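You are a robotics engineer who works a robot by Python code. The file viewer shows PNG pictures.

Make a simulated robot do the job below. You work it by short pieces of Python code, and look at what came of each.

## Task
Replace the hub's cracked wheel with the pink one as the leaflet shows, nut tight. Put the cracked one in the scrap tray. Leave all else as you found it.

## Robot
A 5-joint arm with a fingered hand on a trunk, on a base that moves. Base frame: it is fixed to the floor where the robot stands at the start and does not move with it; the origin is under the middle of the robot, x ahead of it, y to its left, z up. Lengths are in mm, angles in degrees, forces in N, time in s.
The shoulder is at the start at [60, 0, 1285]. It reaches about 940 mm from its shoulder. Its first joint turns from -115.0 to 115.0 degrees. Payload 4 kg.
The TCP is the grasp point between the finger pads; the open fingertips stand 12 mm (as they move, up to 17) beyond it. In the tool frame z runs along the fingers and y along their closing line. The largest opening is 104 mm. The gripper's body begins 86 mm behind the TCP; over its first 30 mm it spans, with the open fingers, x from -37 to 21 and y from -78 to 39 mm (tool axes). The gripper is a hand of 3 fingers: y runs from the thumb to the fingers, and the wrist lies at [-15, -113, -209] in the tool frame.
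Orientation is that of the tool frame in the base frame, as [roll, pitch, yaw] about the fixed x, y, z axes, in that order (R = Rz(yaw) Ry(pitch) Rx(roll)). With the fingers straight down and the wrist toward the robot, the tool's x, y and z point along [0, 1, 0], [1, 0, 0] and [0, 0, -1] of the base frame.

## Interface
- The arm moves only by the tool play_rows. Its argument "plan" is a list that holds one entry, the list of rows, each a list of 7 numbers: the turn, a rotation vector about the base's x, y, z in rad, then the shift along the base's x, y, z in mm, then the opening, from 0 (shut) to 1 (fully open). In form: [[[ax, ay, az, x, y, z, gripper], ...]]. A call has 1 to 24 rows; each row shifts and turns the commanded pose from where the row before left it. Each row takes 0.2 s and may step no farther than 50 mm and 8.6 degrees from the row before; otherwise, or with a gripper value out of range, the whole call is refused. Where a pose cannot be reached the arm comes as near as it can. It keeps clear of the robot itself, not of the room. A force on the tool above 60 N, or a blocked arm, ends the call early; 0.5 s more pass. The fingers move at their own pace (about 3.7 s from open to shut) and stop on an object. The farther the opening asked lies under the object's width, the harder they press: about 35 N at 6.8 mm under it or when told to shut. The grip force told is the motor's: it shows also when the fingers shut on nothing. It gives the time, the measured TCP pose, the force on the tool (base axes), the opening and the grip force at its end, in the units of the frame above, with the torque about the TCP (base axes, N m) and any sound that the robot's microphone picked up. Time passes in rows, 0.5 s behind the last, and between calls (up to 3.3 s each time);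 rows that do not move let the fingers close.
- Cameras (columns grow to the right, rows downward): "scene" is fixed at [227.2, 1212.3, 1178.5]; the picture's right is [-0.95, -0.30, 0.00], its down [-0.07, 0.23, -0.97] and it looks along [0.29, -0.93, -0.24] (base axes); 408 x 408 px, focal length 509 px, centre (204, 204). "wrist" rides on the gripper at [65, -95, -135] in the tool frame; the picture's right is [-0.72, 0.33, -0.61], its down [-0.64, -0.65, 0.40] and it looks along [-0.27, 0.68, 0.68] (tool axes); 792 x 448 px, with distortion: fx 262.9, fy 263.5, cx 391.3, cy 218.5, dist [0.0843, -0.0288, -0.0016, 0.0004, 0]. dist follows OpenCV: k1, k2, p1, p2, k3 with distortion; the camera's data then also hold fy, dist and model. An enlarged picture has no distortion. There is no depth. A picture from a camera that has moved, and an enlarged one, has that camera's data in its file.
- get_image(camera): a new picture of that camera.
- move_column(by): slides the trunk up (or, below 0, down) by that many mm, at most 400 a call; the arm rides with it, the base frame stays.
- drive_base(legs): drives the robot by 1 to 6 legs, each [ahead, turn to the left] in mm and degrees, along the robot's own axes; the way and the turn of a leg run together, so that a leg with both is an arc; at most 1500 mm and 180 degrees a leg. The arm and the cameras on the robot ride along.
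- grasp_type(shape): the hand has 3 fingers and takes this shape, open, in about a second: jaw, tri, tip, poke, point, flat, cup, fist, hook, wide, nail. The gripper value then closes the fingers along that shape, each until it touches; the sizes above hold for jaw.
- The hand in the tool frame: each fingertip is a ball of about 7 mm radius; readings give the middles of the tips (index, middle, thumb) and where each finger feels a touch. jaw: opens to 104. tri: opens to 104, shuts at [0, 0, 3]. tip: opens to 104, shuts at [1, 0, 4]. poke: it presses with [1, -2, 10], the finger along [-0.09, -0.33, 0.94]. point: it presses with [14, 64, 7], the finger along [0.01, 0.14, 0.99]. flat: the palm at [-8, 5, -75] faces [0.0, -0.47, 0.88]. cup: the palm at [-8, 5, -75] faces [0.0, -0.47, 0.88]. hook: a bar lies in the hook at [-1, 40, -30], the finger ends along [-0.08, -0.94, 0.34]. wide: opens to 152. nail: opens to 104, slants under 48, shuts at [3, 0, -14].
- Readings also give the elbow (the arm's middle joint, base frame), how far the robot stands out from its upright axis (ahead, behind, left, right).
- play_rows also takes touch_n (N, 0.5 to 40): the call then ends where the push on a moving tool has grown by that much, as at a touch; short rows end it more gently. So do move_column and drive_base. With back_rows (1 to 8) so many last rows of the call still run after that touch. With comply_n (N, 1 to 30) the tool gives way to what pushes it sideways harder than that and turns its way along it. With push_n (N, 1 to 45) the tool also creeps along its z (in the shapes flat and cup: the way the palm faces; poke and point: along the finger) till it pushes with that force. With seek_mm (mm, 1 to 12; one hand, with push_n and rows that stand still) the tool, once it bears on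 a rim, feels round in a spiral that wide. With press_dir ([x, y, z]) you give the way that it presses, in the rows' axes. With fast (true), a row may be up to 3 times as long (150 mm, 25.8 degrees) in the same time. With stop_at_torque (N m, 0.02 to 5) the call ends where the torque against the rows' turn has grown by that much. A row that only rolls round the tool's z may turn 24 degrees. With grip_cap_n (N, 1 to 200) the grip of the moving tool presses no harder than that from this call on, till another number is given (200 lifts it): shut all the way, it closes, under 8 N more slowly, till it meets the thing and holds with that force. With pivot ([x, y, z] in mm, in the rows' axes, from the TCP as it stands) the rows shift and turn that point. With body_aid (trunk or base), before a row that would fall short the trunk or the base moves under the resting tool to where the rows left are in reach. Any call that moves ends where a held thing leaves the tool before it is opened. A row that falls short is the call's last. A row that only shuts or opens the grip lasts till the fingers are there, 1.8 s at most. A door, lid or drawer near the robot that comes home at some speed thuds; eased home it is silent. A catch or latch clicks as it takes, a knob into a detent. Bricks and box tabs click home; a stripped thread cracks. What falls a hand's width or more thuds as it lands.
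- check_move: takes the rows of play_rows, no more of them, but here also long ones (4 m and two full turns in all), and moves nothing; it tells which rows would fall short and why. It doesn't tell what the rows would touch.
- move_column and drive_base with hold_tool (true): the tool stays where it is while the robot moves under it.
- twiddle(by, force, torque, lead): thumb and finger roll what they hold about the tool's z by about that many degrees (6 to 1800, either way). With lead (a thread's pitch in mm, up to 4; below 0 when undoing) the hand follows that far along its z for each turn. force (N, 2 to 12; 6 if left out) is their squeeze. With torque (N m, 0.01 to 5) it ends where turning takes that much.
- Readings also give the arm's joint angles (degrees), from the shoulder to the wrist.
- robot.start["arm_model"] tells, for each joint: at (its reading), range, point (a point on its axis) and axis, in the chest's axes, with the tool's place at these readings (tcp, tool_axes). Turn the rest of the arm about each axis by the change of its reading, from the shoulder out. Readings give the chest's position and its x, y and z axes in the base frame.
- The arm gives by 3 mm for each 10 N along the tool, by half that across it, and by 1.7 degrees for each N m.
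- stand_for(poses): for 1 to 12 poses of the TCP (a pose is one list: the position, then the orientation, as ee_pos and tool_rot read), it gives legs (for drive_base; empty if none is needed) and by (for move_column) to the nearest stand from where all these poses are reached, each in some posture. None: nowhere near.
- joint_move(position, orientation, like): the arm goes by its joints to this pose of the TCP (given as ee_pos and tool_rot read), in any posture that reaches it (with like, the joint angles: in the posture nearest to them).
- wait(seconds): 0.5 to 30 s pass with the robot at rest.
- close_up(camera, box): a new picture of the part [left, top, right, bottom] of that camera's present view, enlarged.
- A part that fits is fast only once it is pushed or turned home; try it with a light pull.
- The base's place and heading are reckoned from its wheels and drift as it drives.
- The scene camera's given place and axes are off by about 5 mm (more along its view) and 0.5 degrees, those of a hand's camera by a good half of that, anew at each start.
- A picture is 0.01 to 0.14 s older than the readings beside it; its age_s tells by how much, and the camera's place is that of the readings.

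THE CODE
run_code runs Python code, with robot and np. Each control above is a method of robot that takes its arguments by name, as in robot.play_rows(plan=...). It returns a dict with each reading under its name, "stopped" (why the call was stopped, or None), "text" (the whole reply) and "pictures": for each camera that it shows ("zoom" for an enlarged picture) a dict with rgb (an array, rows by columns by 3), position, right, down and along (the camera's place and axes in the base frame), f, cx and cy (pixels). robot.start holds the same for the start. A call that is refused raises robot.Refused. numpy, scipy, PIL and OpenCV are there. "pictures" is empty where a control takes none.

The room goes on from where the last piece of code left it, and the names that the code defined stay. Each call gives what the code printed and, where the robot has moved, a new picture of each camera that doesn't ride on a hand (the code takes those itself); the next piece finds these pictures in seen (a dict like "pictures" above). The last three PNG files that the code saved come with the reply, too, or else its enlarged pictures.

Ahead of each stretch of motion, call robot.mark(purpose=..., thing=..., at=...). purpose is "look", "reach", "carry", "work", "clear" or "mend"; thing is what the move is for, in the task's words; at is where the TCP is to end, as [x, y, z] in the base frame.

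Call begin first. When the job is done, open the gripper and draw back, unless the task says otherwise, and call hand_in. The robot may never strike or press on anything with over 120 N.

Request:
begin()

```text
The code runs in /workdir/runs/start0.
time: 0.0
ee_pos: [280.2, 190.1, 616.8]
tool_rot: [122.8, -5.5, 127.6]
ft_force: [0.2, 0.9, -0.2]
ft_torque: [-0.01, 0.01, 0.02]
opening: 103.6
finger_force: 0.0
shape: jaw
fingertips: [[6.1, 58.1, 2.6], [-11.5, 59.2, 4.5], [0.0, -59.8, 1.9]]
joint angles: [-37.1, 148.4, 0.0, 52.6, 0.0, -115.2, 5.5]
elbow: [178.0, 88.1, 975.7]
trunk travel left (down, up): [-798.0, 192.0]
robot x, y, heading: [-0.2, 1.2, -0.2]
stands out: [330.0, 286.0, 326.0, 326.0]
chest position: [0.1, 0.3, 1284.8]
chest axes: [[1.0, 0.0, 0.0], [0.0, 1.0, -0.0001], [0.0, 0.0001, 1.0]]
at 0 s; pictures: scene
```

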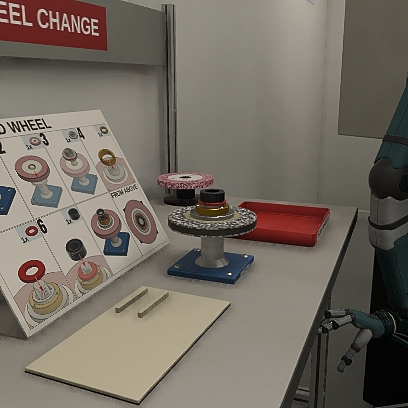

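```python
import numpy as np, cv2
from PIL import Image
print({k:v for k,v in robot.start.items() if k not in('pictures',)})
print({k:{a:b for a,b in v.items() if a!='rgb'} for k,v in robot.start['pictures'].items()})
def zoom(cam,box,name):
    r=robot.close_up(camera=cam,box=box)
    p=r['pictures']['zoom']
    Image.fromarray(p['rgb']).save(name)
    print(name,p['rgb'].shape,{a:b for a,b in p.items() if a!='rgb'})
    return p
z1=zoom('scene',[0,100,180,340],'z1.png')
z2=zoom('scene',[150,165,270,285],'z2.png')
w=robot.get_image(camera='wrist')['pictures']['wrist']
Image.fromarray(w['rgb']).save('w.png')
print({a:b for a,b in w.items() if a!='rgb'})
```

```text
{'stopped': None, 'text': 'time: 0.0\nee_pos: [280.2, 190.1, 616.8]\ntool_rot: [122.8, -5.5, 127.6]\nft_force: [0.2, 0.9, -0.2]\nft_torque: [-0.01, 0.01, 0.02]\nopening: 103.6\nfinger_force: 0.0\nshape: jaw\nfingertips: [[6.1, 58.1, 2.6], [-11.5, 59.2, 4.5], [0.0, -59.8, 1.9]]\njoint angles: [-37.1, 148.4, 0.0, 52.6, 0.0, -115.2, 5.5]\nelbow: [178.0, 88.1, 975.7]\ntrunk travel left (down, up): [-798.0, 192.0]\nrobot x, y, heading: [-0.2, 1.2, -0.2]\nstands out: [330.0, 286.0, 326.0, 326.0]\nchest position: [0.1, 0.3, 1284.8]\nchest axes: [[1.0, 0.0, 0.0], [0.0, 1.0, -0.0001], [0.0, 0.0001, 1.0]]', 'time': 0.0, 'ee_pos': [280.2, 190.1, 616.8], 'tool_rot': [122.8, -5.5, 127.6], 'ft_force': [0.2, 0.9, -0.2], 'ft_torque': [-0.01, 0.01, 0.02], 'opening': 103.6, 'finger_force': 0.0, 'shape': 'jaw', 'fingertips': [[6.1, 58.1, 2.6], [-11.5, 59.2, 4.5], [0.0, -59.8, 1.9]], 'joint angles': [-37.1, 148.4, 0.0, 52.6, 0.0, -115.2, 5.5], 'elbow': [178.0, 88.1, 975.7], 'trunk travel left (down, up)': [-798.0, 192.0], 'robot x, y, heading': [-0.2, 1.2, -0.2], 'stands out': [330.0, 286.0, 326.0, 326.0], 'chest position': [0.1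, 0.3, 1284.8], 'chest axes': [[1.0, 0.0, 0.0], [0.0, 1.0, -0.0001], [0.0, 0.0001, 1.0]], 'arm_model': {'at': [-37.1, 148.44, 0.0, 52.62, 0.0, -115.17, 5.48], 'range': [[-112.0, 112.0], [-18.0, 155.0], [0.0, 0.0], [2.0, 147.0], [0.0, 0.0], [-115.0, 115.0], [-172.0, 172.0]], 'point': [[60.0, -0.1, -99.9], [60.0, -0.2, 0.1], [102.5, 32.0, -86.7], [176.3, 87.8, -308.6], [171.6, 84.3, -428.0], [102.5, 32.1, -653.0], [158.2, 74.2, -648.0]], 'axis': [[0.0, 0.0001, -1.0], [-0.6032, 0.7976, 0.0001], [0.0, 0.0, 0.0], [-0.6032, 0.7976, 0.0001], [0.0, 0.0, 0.0], [-0.6032, 0.7976, 0.0001], [0.7955, 0.6017, 0.0718]], 'slides': [False, False, False, False, False, False, False], 'tcp': [280.6, 189.8, -669.7], 'tool_axes': [[-0.6059, 0.7898, 0.0954], [0.4793, 0.2668, 0.8361], [0.6349, 0.5523, -0.5402]]}}
{'scene': {'position': array([ 227.2, 1212.3, 1178.5]), 'right': array([-0.9533, -0.302 ,  0.    ]), 'down': array([-0.0721,  0.2277, -0.971 ]), 'along': array([ 0.2933, -0.9257, -0.2389]), 'f': 508.7, 'cx': 204.0, 'cy': 204.0, 'age_s': 0.037}, 'wrist': {'position': array([109.3, 141.9, 615. ]), 'right': array([ 0.2031, -0.8208,  0.5338]), 'down': array([ 0.3305, -0.4557, -0.8265]), 'along': array([0.9216, 0.3443, 0.1787]), 'f': 262.9, 'cx': 391.3, 'cy': 218.5, 'fy': 263.5, 'dist': array([ 0.0843, -0.0288, -0.0016,  0.0004,  0.    ]), 'model': 'radial', 'age_s': 0.052}}
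z1.png (408, 408, 3) {'position': array([ 227.2, 1212.3, 1178.5]), 'right': array([-0.9533, -0.302 ,  0.    ]), 'down': array([-0.0721,  0.2277, -0.971 ]), 'along': array([ 0.2933, -0.9257, -0.2389]), 'f': 864.9, 'cx': 346.8, 'cy': 176.8, 'age_s': 0.037}
z2.png (408, 408, 3) {'position': array([ 227.2, 1212.3, 1178.5]), 'right': array([-0.9533, -0.302 ,  0.    ]), 'down': array([-0.0721,  0.2277, -0.971 ]), 'along': array([ 0.2933, -0.9257, -0.2389]), 'f': 1729.7, 'cx': 183.6, 'cy': 132.6, 'age_s': 0.037}
{'position': array([109.3, 141.9, 615. ]), 'right': array([ 0.2031, -0.8208,  0.5338]), 'down': array([ 0.3305, -0.4557, -0.8265]), 'along': array([0.9216, 0.3443, 0.1787]), 'f': 262.9, 'cx': 391.3, 'cy': 218.5, 'fy': 263.5, 'dist': array([ 0.0843, -0.0288, -0.0016,  0.0004,  0.    ]), 'model': 'radial', 'age_s': 0.052}
at 0 s; pictures: z1.png, z2.png, w.png
```

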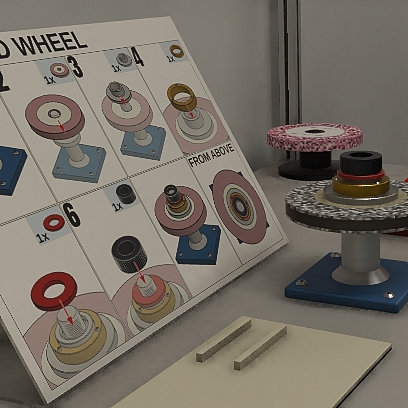

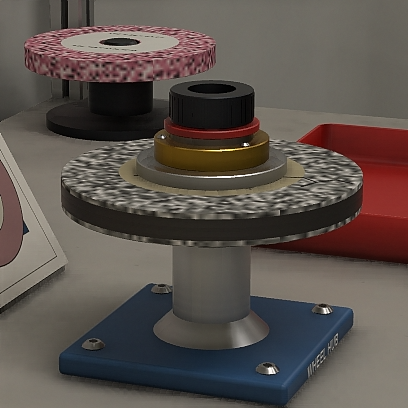

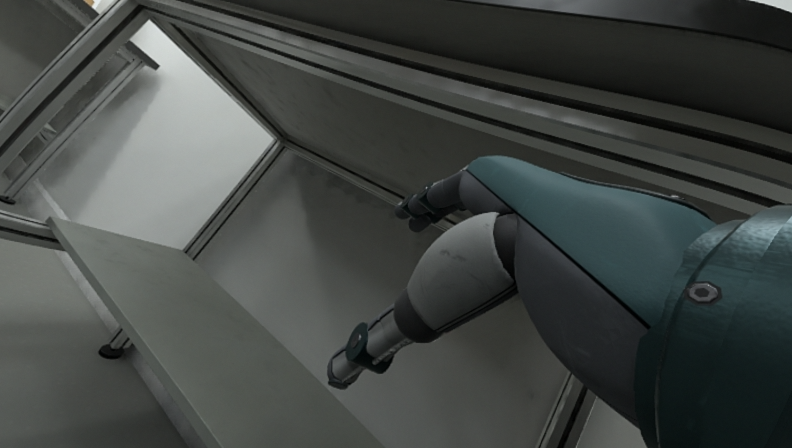

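```python
def zooms(cam,boxes,name,cols=2):
    ps=[robot.close_up(camera=cam,box=b)['pictures']['zoom'] for b in boxes]
    ims=[p['rgb'] for p in ps]
    h=max(i.shape[0] for i in ims); w=max(i.shape[1] for i in ims)
    rows=(len(ims)+cols-1)//cols
    M=np.zeros((rows*h,cols*w,3),np.uint8)
    for k,i in enumerate(ims):
        M[(k//cols)*h:(k//cols)*h+i.shape[0],(k%cols)*w:(k%cols)*w+i.shape[1]]=i
    Image.fromarray(M).save(name)
    return ps
zooms('scene',[[0,130,70,200],[50,120,120,190],[0,160,70,230],[55,150,125,220]],'a.png')
zooms('scene',[[0,210,75,285],[45,195,120,270],[5,255,80,330],[50,235,125,310]],'b.png')
zooms('scene',[[85,185,155,255],[110,185,180,255],[180,180,248,248],[150,155,218,223]],'c.png')
```

```text
at 0 s; pictures: a.png, b.png, c.png
```

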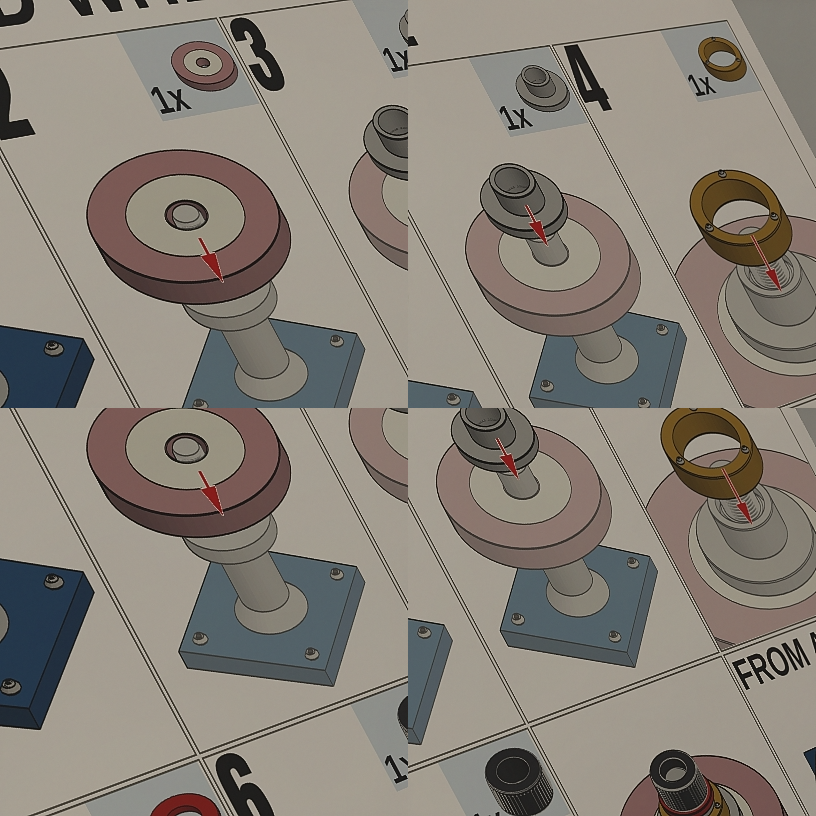

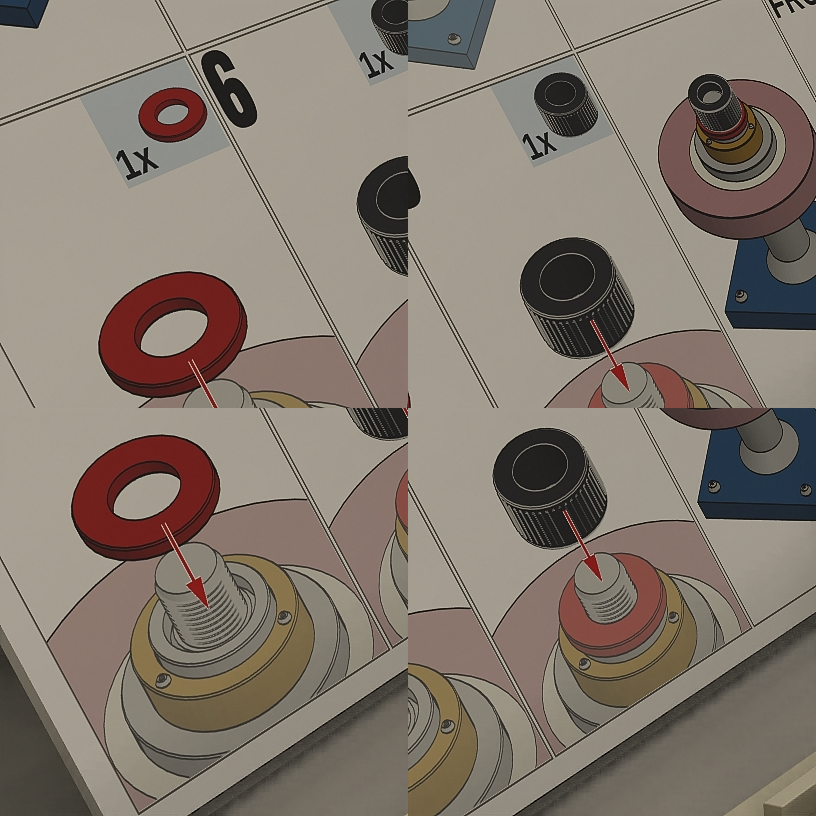

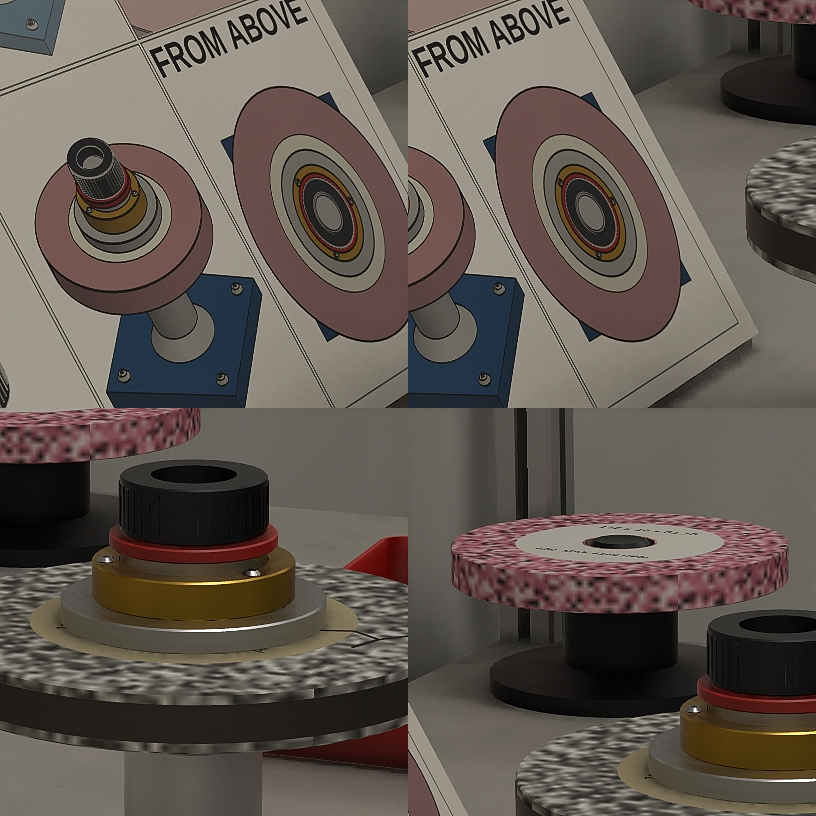

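```python
S=robot.get_image(camera='scene')['pictures']['scene']
Image.fromarray(cv2.resize(S['rgb'],None,fx=3,fy=3,interpolation=cv2.INTER_CUBIC)).save('a.png')
zooms('scene',[[290,180,390,280],[260,290,378,408],[220,180,340,300],[90,260,240,410-2]],'b.png')
ps=zooms('wrist',[[400,0,792,224],[0,0,400,224]],'c.png',cols=1)
for p in ps: print({a:b for a,b in p.items() if a!='rgb'},p['rgb'].shape)
```

```text
{'position': array([109.3, 141.9, 615. ]), 'right': array([ 0.2031, -0.8208,  0.5338]), 'down': array([ 0.3305, -0.4557, -0.8265]), 'along': array([0.9216, 0.3443, 0.1787]), 'f': 525.1, 'cx': -14.2, 'cy': 434.9, 'age_s': 0.052} (447, 792, 3)
{'position': array([109.3, 141.9, 615. ]), 'right': array([ 0.2031, -0.8208,  0.5338]), 'down': array([ 0.3305, -0.4557, -0.8265]), 'along': array([0.9216, 0.3443, 0.1787]), 'f': 523.8, 'cx': 774.6, 'cy': 431.9, 'age_s': 0.052} (447, 792, 3)
at 0 s; pictures: a.png, b.png, c.png
```

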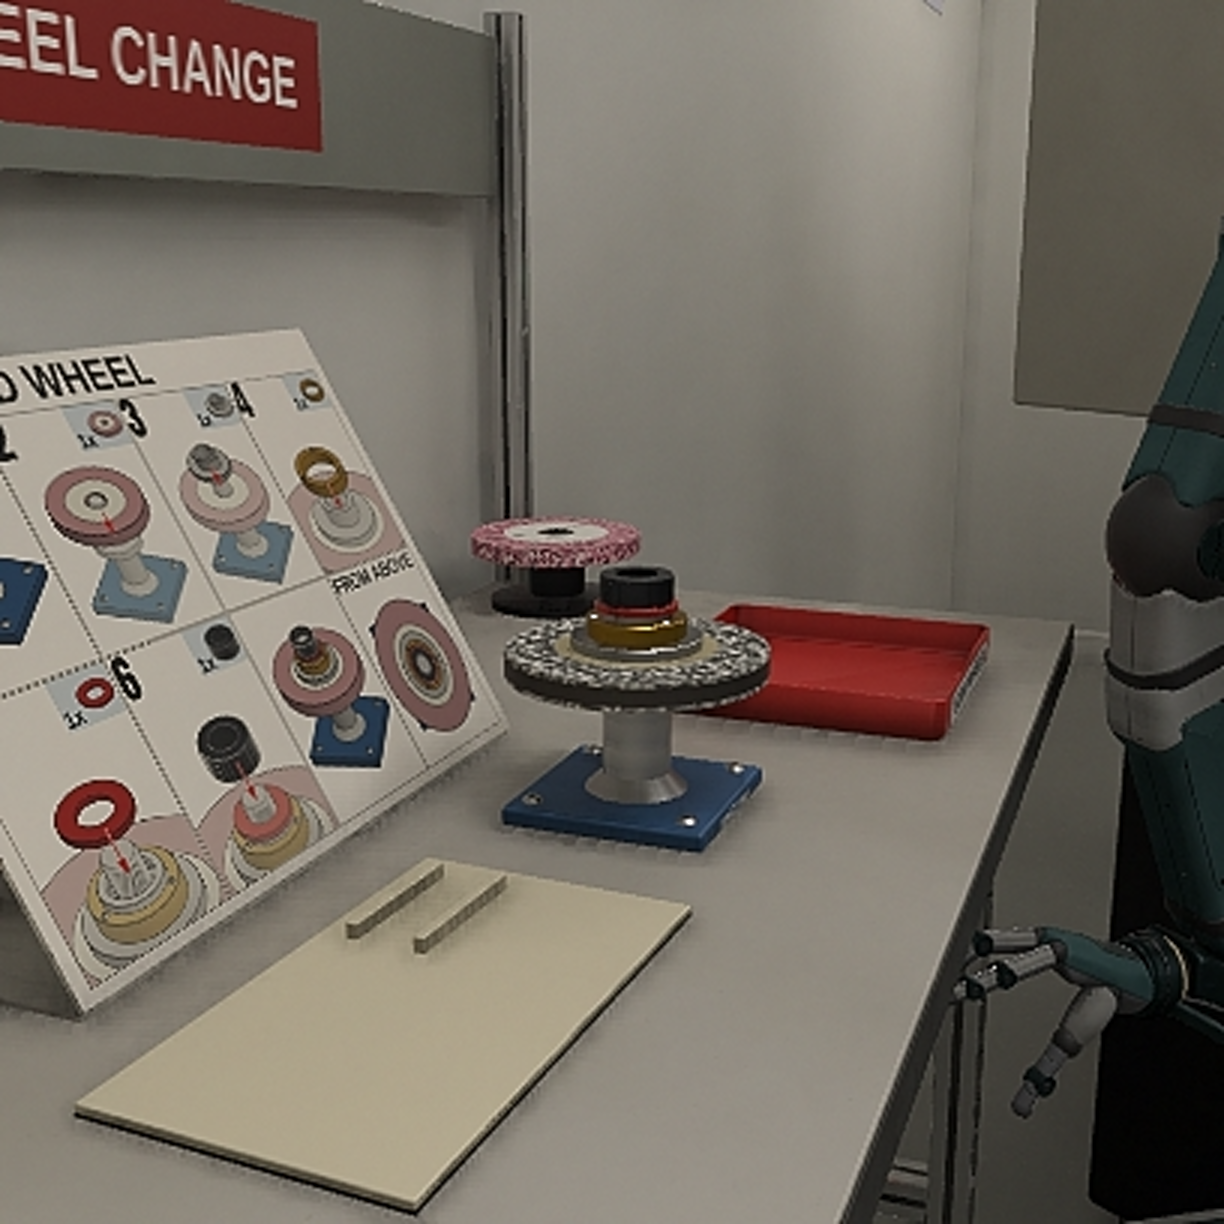

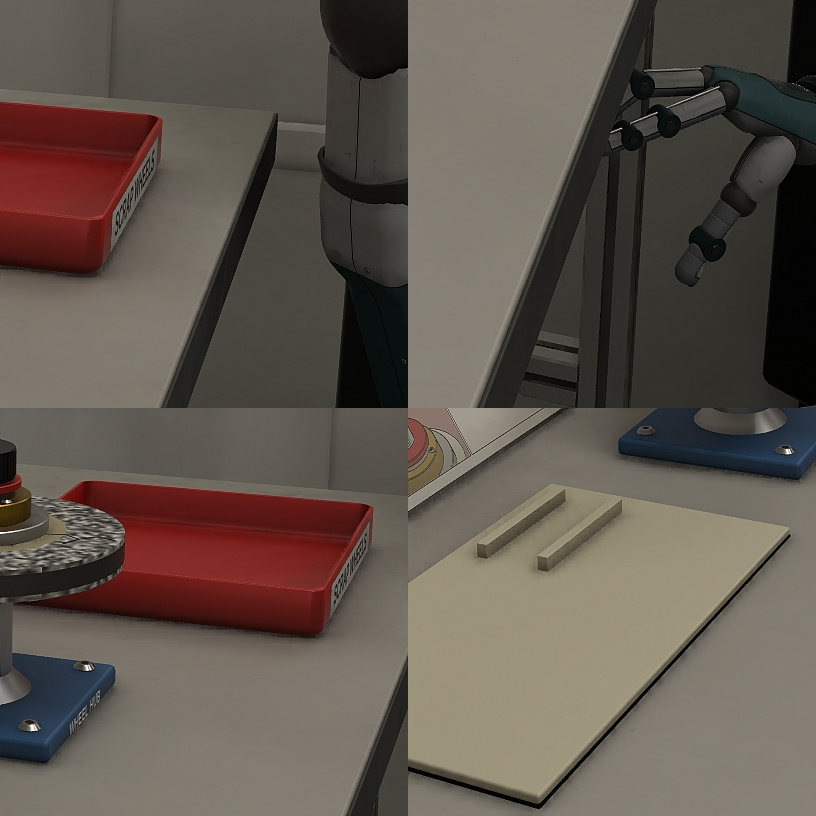

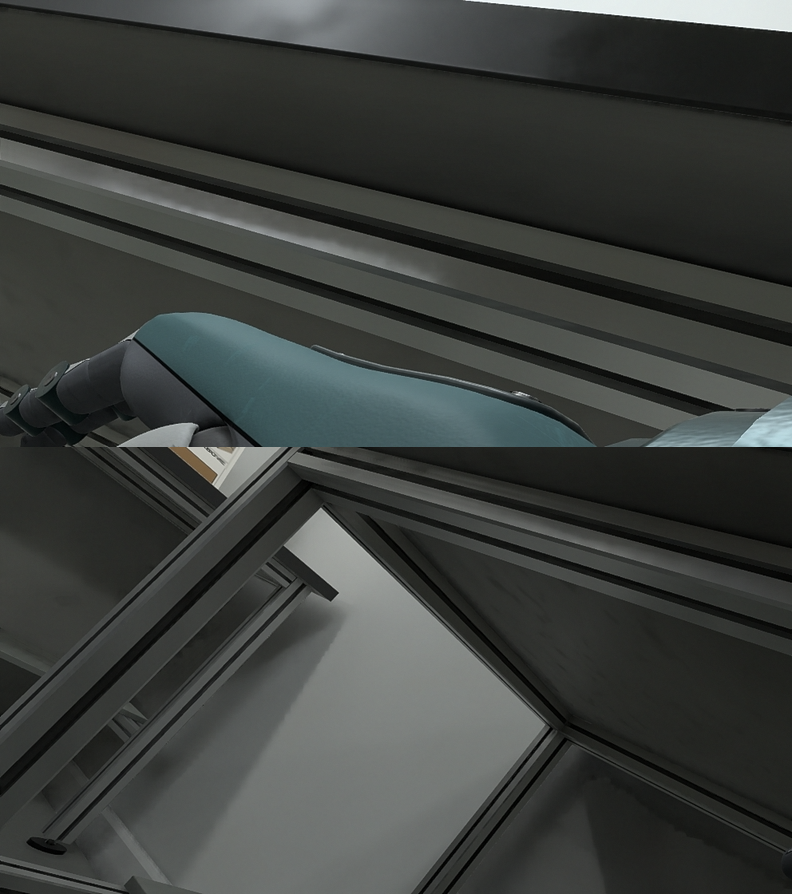

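```python
from scipy.spatial.transform import Rotation as Rot
from scipy.optimize import least_squares
np.set_printoptions(precision=2,suppress=True,linewidth=160)
def ray(p,u,v):
    if 'dist' in p:
        K=np.array([[p['f'],0,p['cx']],[0,p['fy'],p['cy']],[0,0,1]])
        x,y=cv2.undistortPointsIter(np.array([[[u,v]]],float),K,np.array(p['dist']),None,None,(3,100,1e-9))[0,0]
    else:
        x=(u-p['cx'])/p['f']; y=(v-p['cy'])/p['f']
    d=p['along']+x*p['right']+y*p['down']
    return d/np.linalg.norm(d)
def onz(p,u,v,z):
    d=ray(p,u,v); t=(z-p['position'][2])/d[2]; return p['position']+t*d
def proj(p,P):
    P=np.atleast_2d(P)-p['position']
    c=np.stack([P@p['right'],P@p['down'],P@p['along']],1)
    if 'dist' in p:
        K=np.array([[p['f'],0,p['cx']],[0,p['fy'],p['cy']],[0,0,1]])
        return cv2.projectPoints(c,np.zeros(3),np.zeros(3),K,np.array(p['dist']))[0][:,0]
    return np.stack([p['cx']+p['f']*c[:,0]/c[:,2],p['cy']+p['f']*c[:,1]/c[:,2]],1)
n1=np.cross(ray(S,1073/3,624/3),ray(S,833/3,1222/3))
n2=np.cross(ray(ps[0],465,0),ray(ps[0],790,32))
d=np.cross(n1,n2); print(d/np.linalg.norm(d))
for y in (-200,0,140,500):
    A=np.array([[n1[0],n1[2]],[n2[0],n2[2]]]); b=np.array([n1@S['position']-n1[1]*y,n2@ps[0]['position']-n2[1]*y])
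    print(y,np.linalg.solve(A,b))
for Z in (800,850,900):
    print(Z)
    for nm,(u,v) in dict(e1=(1073,624),e2=(833,1222),b1=(503,826),b2=(703,850),b3=(762,785),m1=(76,1112),m2=(415,1210),m3=(691,912),m4=(430,862),tray1=(945,738),pink=(555,603),leaf1=(82,1016),leaf2=(510,728)).items():
        print('  ',nm,onz(S,u/3,v/3,Z))
```

```text
[0.06 1.   0.02]
-200 [232.01 841.65]
0 [244.38 845.22]
140 [253.04 847.72]
500 [275.3  854.14]
800
   e1 [ 234.51 -346.22  800.  ]
   e2 [303.52 682.04 800.  ]
   b1 [581.7 332.1 800. ]
   b2 [445.59 331.63 800.  ]
   b3 [434.82 204.08 800.  ]
   m1 [637.95 706.06 800.  ]
   m2 [464.37 724.96 800.  ]
   m3 [429.56 422.7  800.  ]
   m4 [603.05 401.61 800.  ]
   tray1 [321.31  58.31 800.  ]
   pink [ 761.79 -274.22  800.  ]
   leaf1 [689.14 631.87 800.  ]
   leaf2 [652.7  137.21 800.  ]
850
   e1 [ 233.55 -140.34  850.  ]
   e2 [293.44 752.09 850.  ]
   b1 [534.87 448.38 850.  ]
   b2 [416.74 447.97 850.  ]
   b3 [407.4  337.26 850.  ]
   m1 [583.69 772.93 850.  ]
   m2 [433.04 789.34 850.  ]
   m3 [402.83 527.01 850.  ]
   m4 [553.4 508.7 850. ]
   tray1 [308.88 210.75 850.  ]
   pink [691.17 -77.85 850.  ]
   leaf1 [628.12 708.54 850.  ]
   leaf2 [596.49 279.23 850.  ]
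900
   e1 [232.58  65.54 900.  ]
   e2 [283.36 822.14 900.  ]
   b1 [488.04 564.65 900.  ]
   b2 [387.89 564.3  900.  ]
   b3 [379.97 470.45 900.  ]
   m1 [529.43 839.81 900.  ]
   m2 [401.71 853.72 900.  ]
   m3 [376.1  631.31 900.  ]
   m4 [503.75 615.79 900.  ]
   tray1 [296.45 363.19 900.  ]
   pink [620.55 118.52 900.  ]
   leaf1 [567.1  785.22 900.  ]
   leaf2 [540.28 421.25 900.  ]
at 0 s; pictures: none, as the robot has not moved
```

```python
def grid(p,name,s=2.5,step=20,crop=None):
    im=p['rgb'] if isinstance(p,dict) else p
    x0=y0=0
    if crop: x0,y0,x1,y1=crop; im=im[y0:y1,x0:x1]
    h,w=im.shape[:2]
    im=cv2.resize(im,None,fx=s,fy=s,interpolation=cv2.INTER_CUBIC).copy()
    im=(255*(im/255.)**0.7).astype(np.uint8)
    for x in range((-x0)%step,w,step):
        cv2.line(im,(int(x*s),0),(int(x*s),8),(0,255,0),1); cv2.putText(im,str(x+x0),(int(x*s)-10,20),0,0.35,(0,255,0),1)
    for y in range((-y0)%step,h,step):
        cv2.line(im,(0,int(y*s)),(8,int(y*s)),(0,255,0),1); cv2.putText(im,str(y+y0),(10,int(y*s)+4),0,0.35,(0,255,0),1)
    Image.fromarray(im).save(name)
def cu(cam,box): return robot.close_up(camera=cam,box=[int(b) for b in box])['pictures']['zoom']
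Z_top=cu('scene',[178,178,246,246]); Z_hub=cu('scene',[160,184,262,286]); Z_pink=cu('scene',[151,155,219,223])
grid(Z_top,'a.png');grid(Z_hub,'b.png');grid(Z_pink,'c.png')
```

```text
at 0 s; pictures: a.png, b.png, c.png
```

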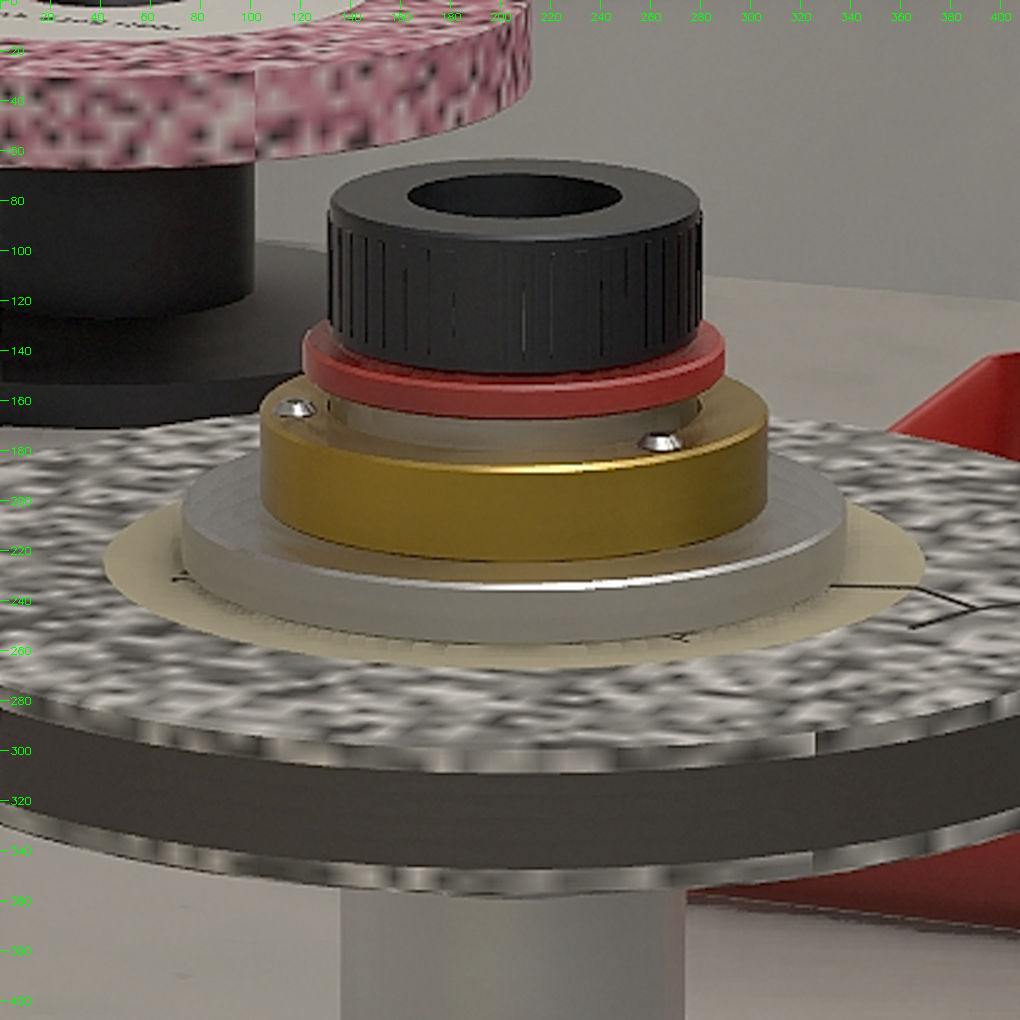

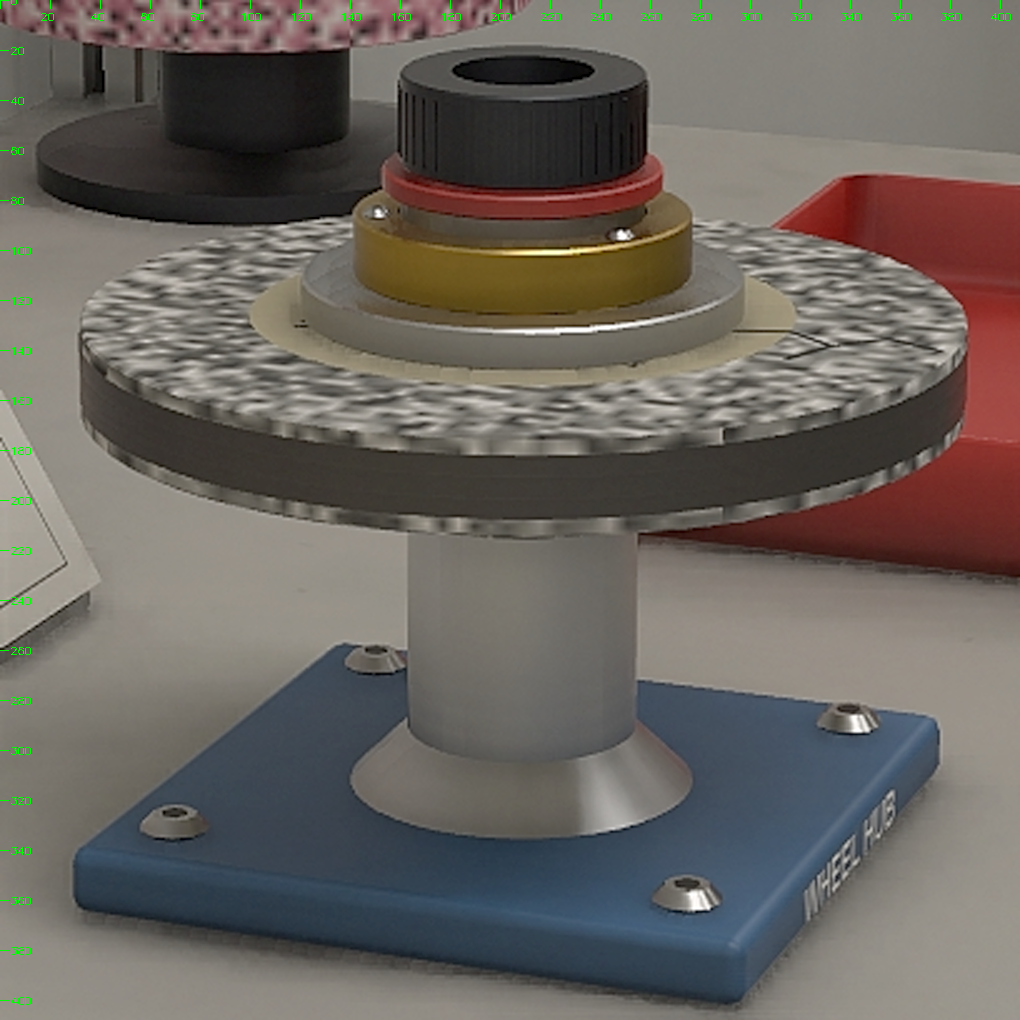

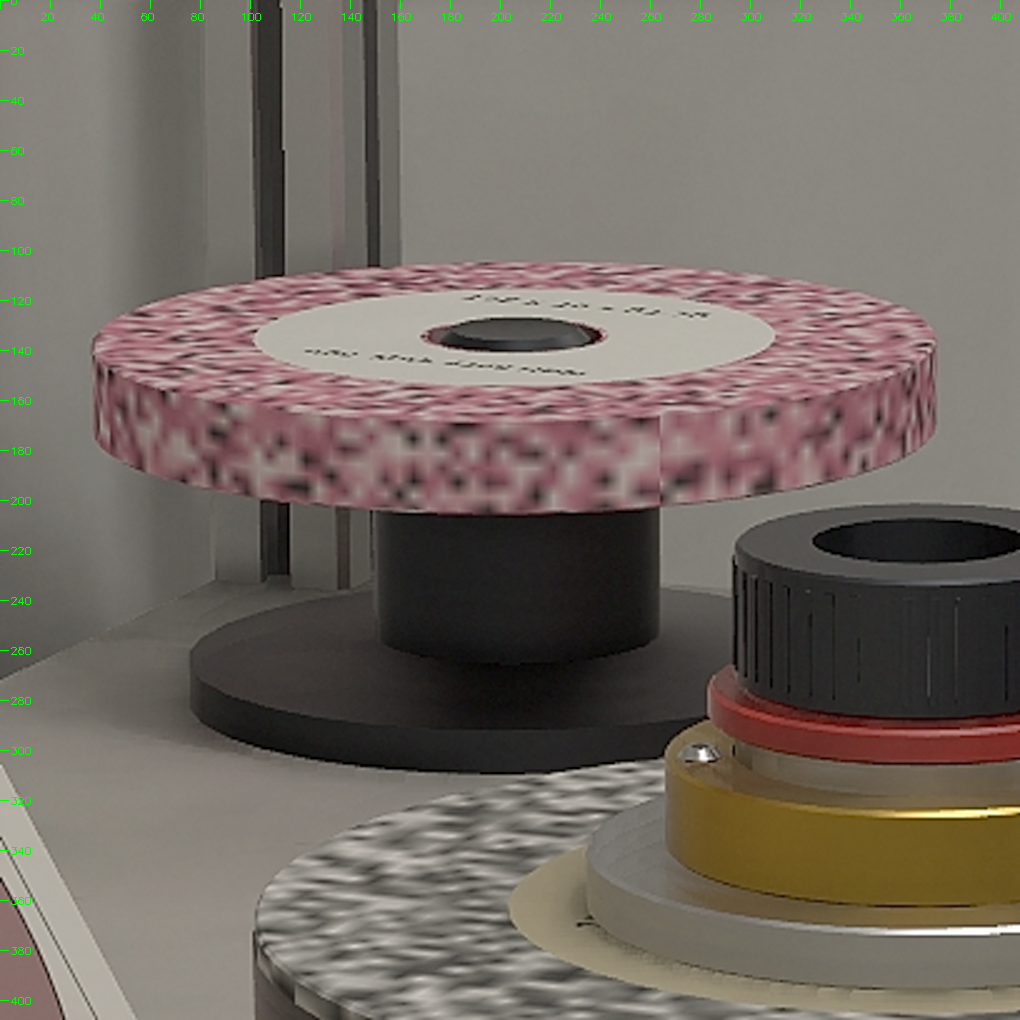

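```python
def P(u,v,s=2.5): return ((u+0.5)/s-0.5+0.5,(v+0.5)/s-0.5+0.5)
def axis_from_width(p,l,r,R):
    a=ray(p,*P(*l))[:2]; b=ray(p,*P(*r))[:2]; a/=np.linalg.norm(a); b/=np.linalg.norm(b)
    h=np.arccos(a@b)/2; m=(a+b)/np.linalg.norm(a+b)
    return p['position'][:2]+m*R/np.sin(h)
def rad(p,l,r,c):
    a=ray(p,*P(*l))[:2]; b=ray(p,*P(*r))[:2]; a/=np.linalg.norm(a); b/=np.linalg.norm(b)
    return np.linalg.norm(c-p['position'][:2])*np.sin(np.arccos(a@b)/2)
def zfront(p,uv,c,R):
    d=ray(p,*P(*uv)); D=np.linalg.norm(c-p['position'][:2])-R
    return p['position'][2]+d[2]/np.linalg.norm(d[:2])*D
H=axis_from_width(Z_hub,(80,335),(968,330),75); print('hub',H)
for nm,l,r,t,b in [('nut',(329,215),(702,215),(515,240),(515,375)),('washer',(303,355),(725,355),(515,393),(515,418)),('sleeve',(334,410),(696,410),(515,418),(515,441)),('ring',(260,420),(768,420),(515,468),(515,561)),('flange',(182,520),(846,520),(515,585),(515,643)),('label',(103,560),(925,560),(515,667),(515,667)),('nuthole',(407,195),(622,195),(515,217),(515,217))]:
    R=rad(Z_top,l,r,H); print(nm,round(2*R,1),round(zfront(Z_top,t,H,R),1),round(zfront(Z_top,b,H,R),1))
print('wheel',zfront(Z_top,(515,748),H,75),zfront(Z_top,(515,897),H,75))
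print('post',2*rad(Z_hub,(408,600),(637,600),H)); R=rad(Z_hub,(351,780),(693,780),H); print(2*R,zfront(Z_hub,(522,838),H,R))
for z in (848,850,852): print([onz(Z_hub,*P(*uv),z) for uv in [(74,908),(738,1005),(941,763)]])
K=axis_from_width(Z_pink,(91,345),(937,340),75); print('pink',K,zfront(Z_pink,(515,421),K,75),zfront(Z_pink,(515,514),K,75))
R=rad(Z_pink,(377,600),(660,600),K);print('stand post',2*R,zfront(Z_pink,(518,663),K,R))
R=rad(Z_pink,(190,670),(846,670),K);print('stand foot',2*R,zfront(Z_pink,(518,730),K,R),zfront(Z_pink,(518,773),K,R))
print('bore',2*rad(Z_pink,(424,335),(606,335),K))

AM=robot.start['arm_model']
CH0=np.array(robot.start['chest position'])
def fk_chest(q):
    p=np.array(AM['tcp'],float); R=np.array(AM['tool_axes'],float).T
    el=np.array(AM['point'][3],float); wr=np.array(AM['point'][5],float)
    for j in (6,5,3,1,0):
        a=np.array(AM['axis'][j]); a=a/np.linalg.norm(a); o=np.array(AM['point'][j])
        M=Rot.from_rotvec(a*np.radians(q[j]-AM['at'][j])).as_matrix()
        p=o+M@(p-o); R=M@R
        if j<3: el=o+M@(el-o)
        if j<5: wr=o+M@(wr-o)
    return p,R,el,wr
def Rm(rpy): return Rot.from_euler('xyz',rpy,degrees=True).as_matrix()
print(fk_chest(AM['at'])[1],Rm(robot.start['tool_rot']))
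R0=np.array(AM['tool_axes']).T
print('roll axis in tool',R0.T@np.array(AM['axis'][6]),'wrist in tool',R0.T@(np.array(AM['point'][5])-AM['tcp']),R0.T@(np.array(AM['point'][6])-AM['tcp']))
```

```text
hub [465.16 414.23]
nut 41.7 995.6 980.4
washer 47.3 979.1 976.3
sleeve 40.7 975.4 972.8
ring 57.1 971.9 961.4
flange 74.8 961.1 954.6
label 92.7 954.5 954.5
nuthole 24.0 996.2 996.2
wheel 953.9075676152701 937.7721032263828
post 39.342421932223246
59.26092527713606 870.6546556700284
[array([537.93, 441.72, 848.  ]), array([417.39, 448.53, 848.  ]), array([409.73, 324.88, 848.  ])]
[array([536.05, 446.38, 850.  ]), array([416.24, 453.15, 850.  ]), array([408.63, 330.25, 850.  ])]
[array([534.17, 451.05, 852.  ]), array([415.09, 457.77, 852.  ]), array([407.52, 335.62, 852.  ])]
pink [677.32 -43.84] 923.1661490487654 907.1791492949357
stand post 50.66118120045389 869.6428237766115
stand foot 117.60389269120343 865.7019740203523 858.0773748155457
bore 32.30901983130901
[[-0.61  0.48  0.63]
 [ 0.79  0.27  0.55]
 [ 0.1   0.84 -0.54]] [[-0.61  0.48  0.63]
 [ 0.79  0.27  0.55]
 [ 0.1   0.84 -0.54]]
roll axis in tool [0.  0.6 0.8] wrist in tool [ -15.05 -113.47 -209.19] [ -15.07  -71.37 -153.28]
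at 0 s; pictures: none, as the robot has not moved
```

```python
Zh=cu('scene',[312,290,408,386]); grid(Zh,'a.png')
Zw=cu('wrist',[290,130,690,410]); grid(Zw,'b.png',s=1.5)
Zm=cu('scene',[108,270,176,338]); grid(Zm,'c.png')
```

```text
at 0 s; pictures: a.png, b.png, c.png
```

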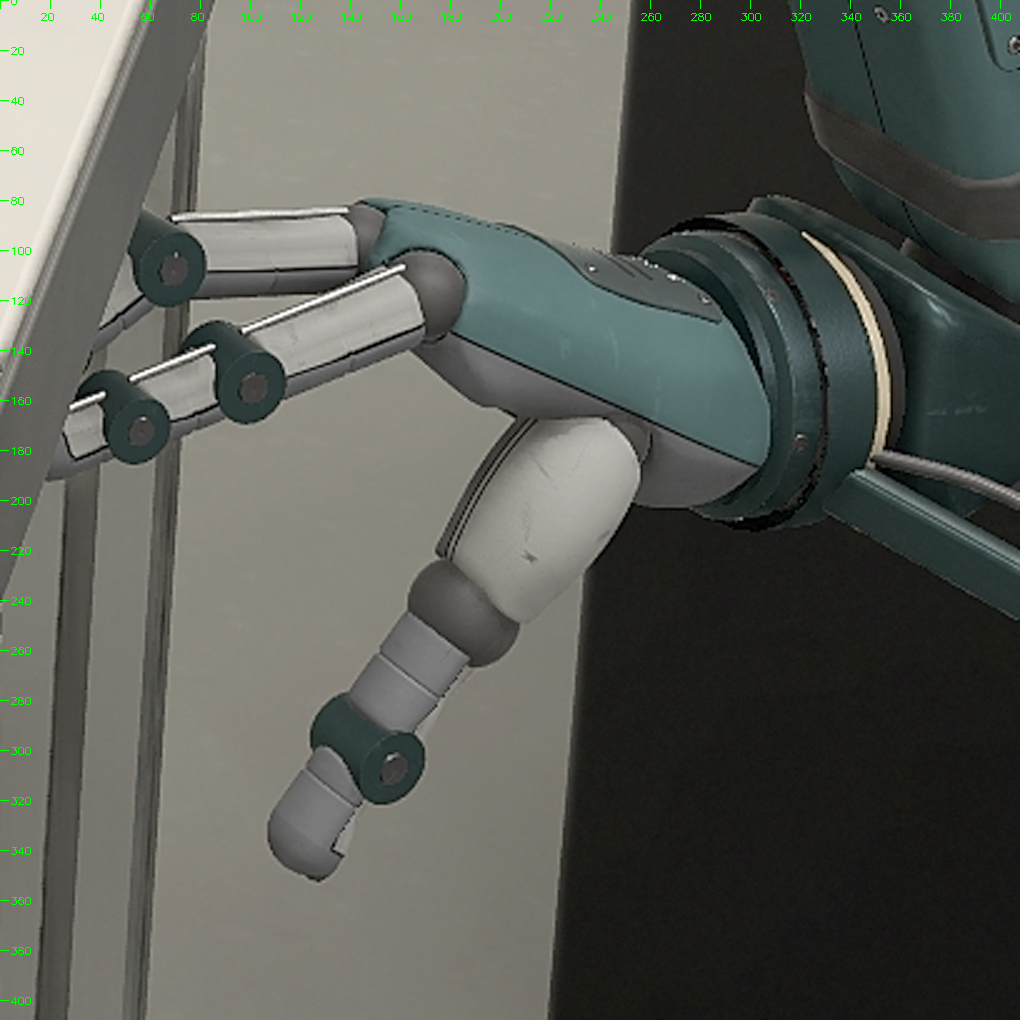

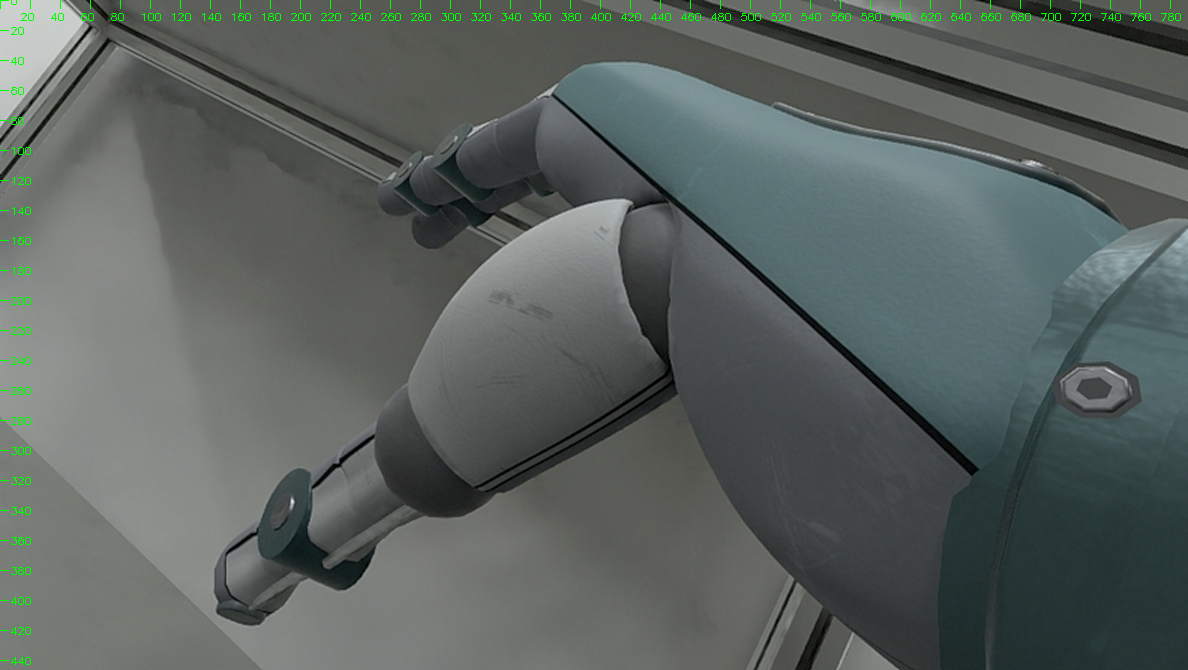

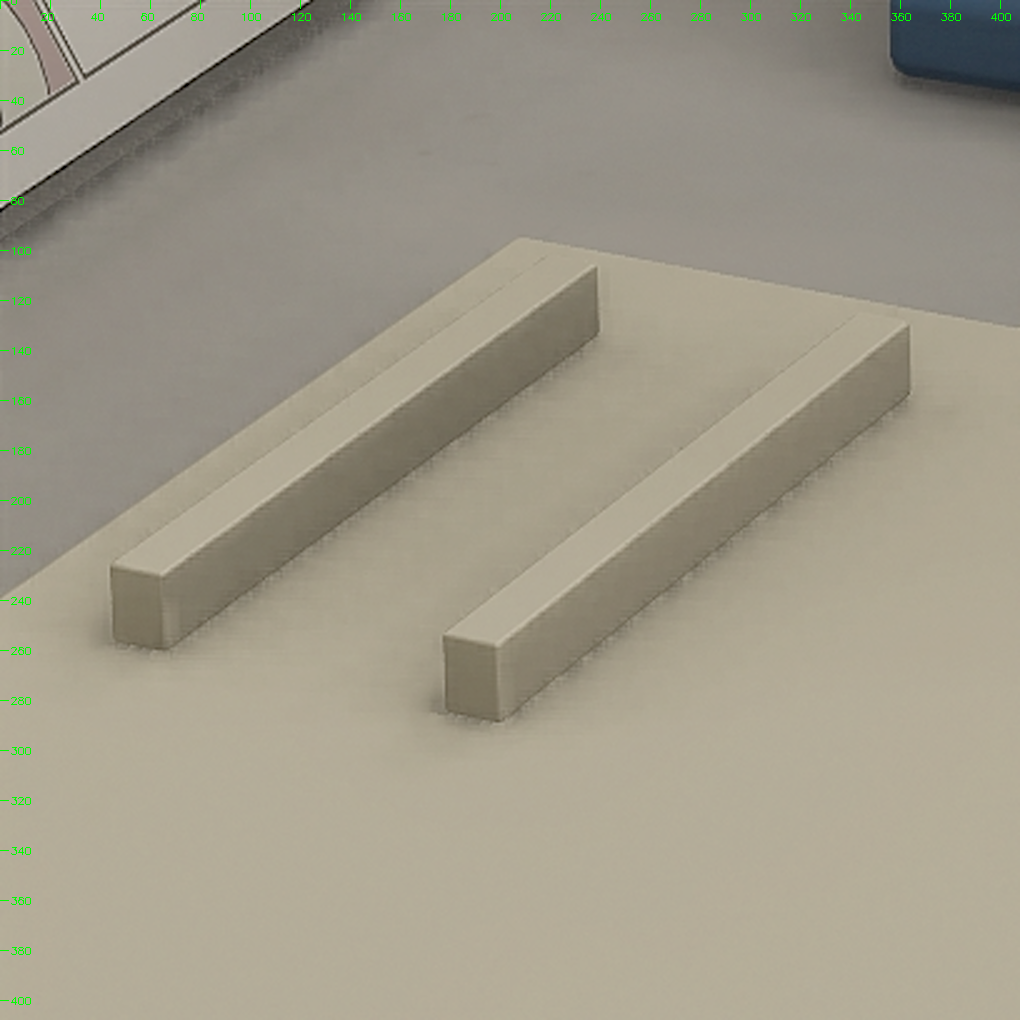

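```python
def tri(rays):
    A=np.zeros((3,3));b=np.zeros(3)
    for o,d in rays:
        M=np.eye(3)-np.outer(d,d);A+=M;b+=M@o
    X=np.linalg.solve(A,b)
    return X,max(np.linalg.norm(np.cross(X-o,d)) for o,d in rays)
Rt=Rm(robot.start['tool_rot']); pt=np.array(robot.start['ee_pos'])
for nm,a,b in [('thumb tip',(305,838),(245,595)),('thumb IP',(368,748),(315,530)),('thumb MCP',(463,612),(440,455)),('idx DIP',(122,418),(415,183)),('idx PIP',(235,372),(465,163)),('idx MCP',(420,295),(585,140))]:
    X,e=tri([(Zh['position'],ray(Zh,*P(*a))),(Zw['position'],ray(Zw,*P(*b,s=1.5)))]); print(nm,Rt.T@(X-pt),e)
for t in robot.start['fingertips']:
    X=pt+Rt@np.array(t); print(t,proj(Zh,X)*2.5,proj(Zw,X)*1.5)
TZ=858
for nm,(u,v),dz in [('e1',(1073,624),0),('e2',(833,1222),0),('m1',(76,1114),0),('m2',(415,1212),0),('m3',(691,914),0),('m4',(430,857),4),('tray nl bottom',(945,738),0),('tray nl top',(948,703),28),('tray nr top',(991,624),28),('tray fr top',(732,604),28),('leaf1',(82,1016),0),('leaf2',(506,738),0)]:
    print('  ',nm,onz(S,u/3,v/3,TZ+dz))
for uv in [(113,645),(166,650),(599,332),(446,715),(501,722),(910,393)]: print('rail',onz(Zm,*P(*uv),TZ+4))
a=onz(Zm,*P(501,722),TZ+4); print('rail top',zfront(Zm,(498,644),a[:2],0))
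def ik(pos,zdir,chest=CH0,q0=None,heading=0):
    Rh=Rot.from_euler('z',heading,degrees=True).as_matrix()
    pos=Rh.T@(np.array(pos,float)-chest); zdir=Rh.T@np.array(zdir,float); zdir/=np.linalg.norm(zdir)
    def full(x): return [x[0],x[1],0,x[2],0,x[3],x[4]]
    def f(x):
        p,R,_,_=fk_chest(full(x)); return np.r_[p-pos,200*(R[:,2]-zdir)]
    if q0 is None: q0=[-np.degrees(np.arctan2(pos[1],pos[0]-60)),60,80,0,0]
    r=least_squares(f,q0,bounds=([-112,-18,2,-115,-172],[112,155,147,115,172]))
    p,R,el,wr=fk_chest(full(r.x))
    return r.x,np.linalg.norm(r.fun),Rh@R,Rh@el+chest,Rh@wr+chest
for pos in [(465,414,990),(465,414,1060),(440,570,865),(450,650,865),(520,660,865),(510,580,875),(677,-44,915),(400,130,870)]:
    q,e,R,el,wr=ik(pos,[0,0,-1]); print(pos,q,round(e,2),Rot.from_matrix(R).as_euler('xyz',degrees=True),el,wr)
```

```text
thumb tip [  2.9  -67.7   -4.62] 1.7508503385055727
thumb IP [  6.12 -58.58 -25.89] 2.2501624920375862
thumb MCP [  7.81 -49.71 -58.09] 1.0697911790523613
idx DIP [ 10.39  42.69 -18.26] 0.18069575090358128
idx PIP [ 11.26  33.25 -42.64] 0.5233058744646804
idx MCP [  9.91  14.9  -82.49] 3.129912150720876
[6.1, 58.1, 2.6] [[ -2.51 425.08]] [[395.94 190.08]]
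[-11.5, 59.2, 4.5] [[-59.04 395.8 ]] [[430.07 224.14]]
[0.0, -59.8, 1.9] [[253.86 818.54]] [[250.23 566.6 ]]
   e1 [ 233.39 -107.4   858.  ]
   e2 [291.82 763.3  858.  ]
   m1 [574.16 784.78 858.  ]
   m2 [427.56 800.64 858.  ]
   m3 [397.98 545.89 858.  ]
   m4 [544.2  528.34 862.  ]
   tray nl bottom [306.89 235.14 858.  ]
   tray nl top [305.17 247.86 886.  ]
   tray nr top [293.62  27.15 886.  ]
   tray fr top [500.82  23.03 886.  ]
   leaf1 [618.36 720.81 858.  ]
   leaf2 [582.35 322.4  858.  ]
rail [541.26 628.59 862.  ]
rail [536.1  628.04 862.  ]
rail [527.08 549.29 862.  ]
rail [505.78 632.29 862.  ]
rail [500.44 632.06 862.  ]
rail [491.4  553.69 862.  ]
rail top 869.7012203840372
(465, 414, 990) [-44.13  45.47 106.98  -9.45  -0.01] 0.01 [180.    -0.   134.14] [ 252.55  186.78 1496.29] [ 394.05  324.17 1199.2 ]
(465, 414, 1060) [-44.13  36.09 108.66  -1.74  -0.01] 0.01 [180.    -0.   134.14] [ 225.24  160.29 1537.17] [ 394.05  324.17 1269.2 ]
(440, 570, 865) [-55.05  74.    70.87  -1.86  -0.01] 0.01 [180.    -0.   145.05] [ 252.91  275.91 1342.62] [ 387.34  468.37 1074.2 ]
(450, 650, 865) [-57.9   87.72  39.94  15.35  -0.01] 0.01 [180.   -0.  147.9] [ 241.13  288.62 1261.17] [ 402.45  545.87 1074.2 ]
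(520, 660, 865) [-54.01 101.5   12.31  25.91   0.47] 18.77 [176.72  -0.31 143.65] [ 251.18  263.17 1180.68] [ 450.68  537.96 1071.81]
(510, 580, 875) [-51.01  80.25  54.17   8.59  -0.01] 0.01 [180.    -0.   141.02] [ 274.52  265.   1305.62] [ 450.32  482.32 1084.2 ]
(677, -44, 915) [  5.49  59.68  93.56 -10.24  -0.01] 0.01 [180.    -0.    84.52] [ 370.4   -29.74 1424.  ] [ 562.61  -48.14 1124.2 ]
(400, 130, 870) [-18.53  58.4  137.07 -52.47  -0.01] 0.01 [180.    -0.   108.54] [ 352.67   98.15 1430.97] [ 297.2    79.66 1079.2 ]
at 0 s; pictures: none, as the robot has not moved
```

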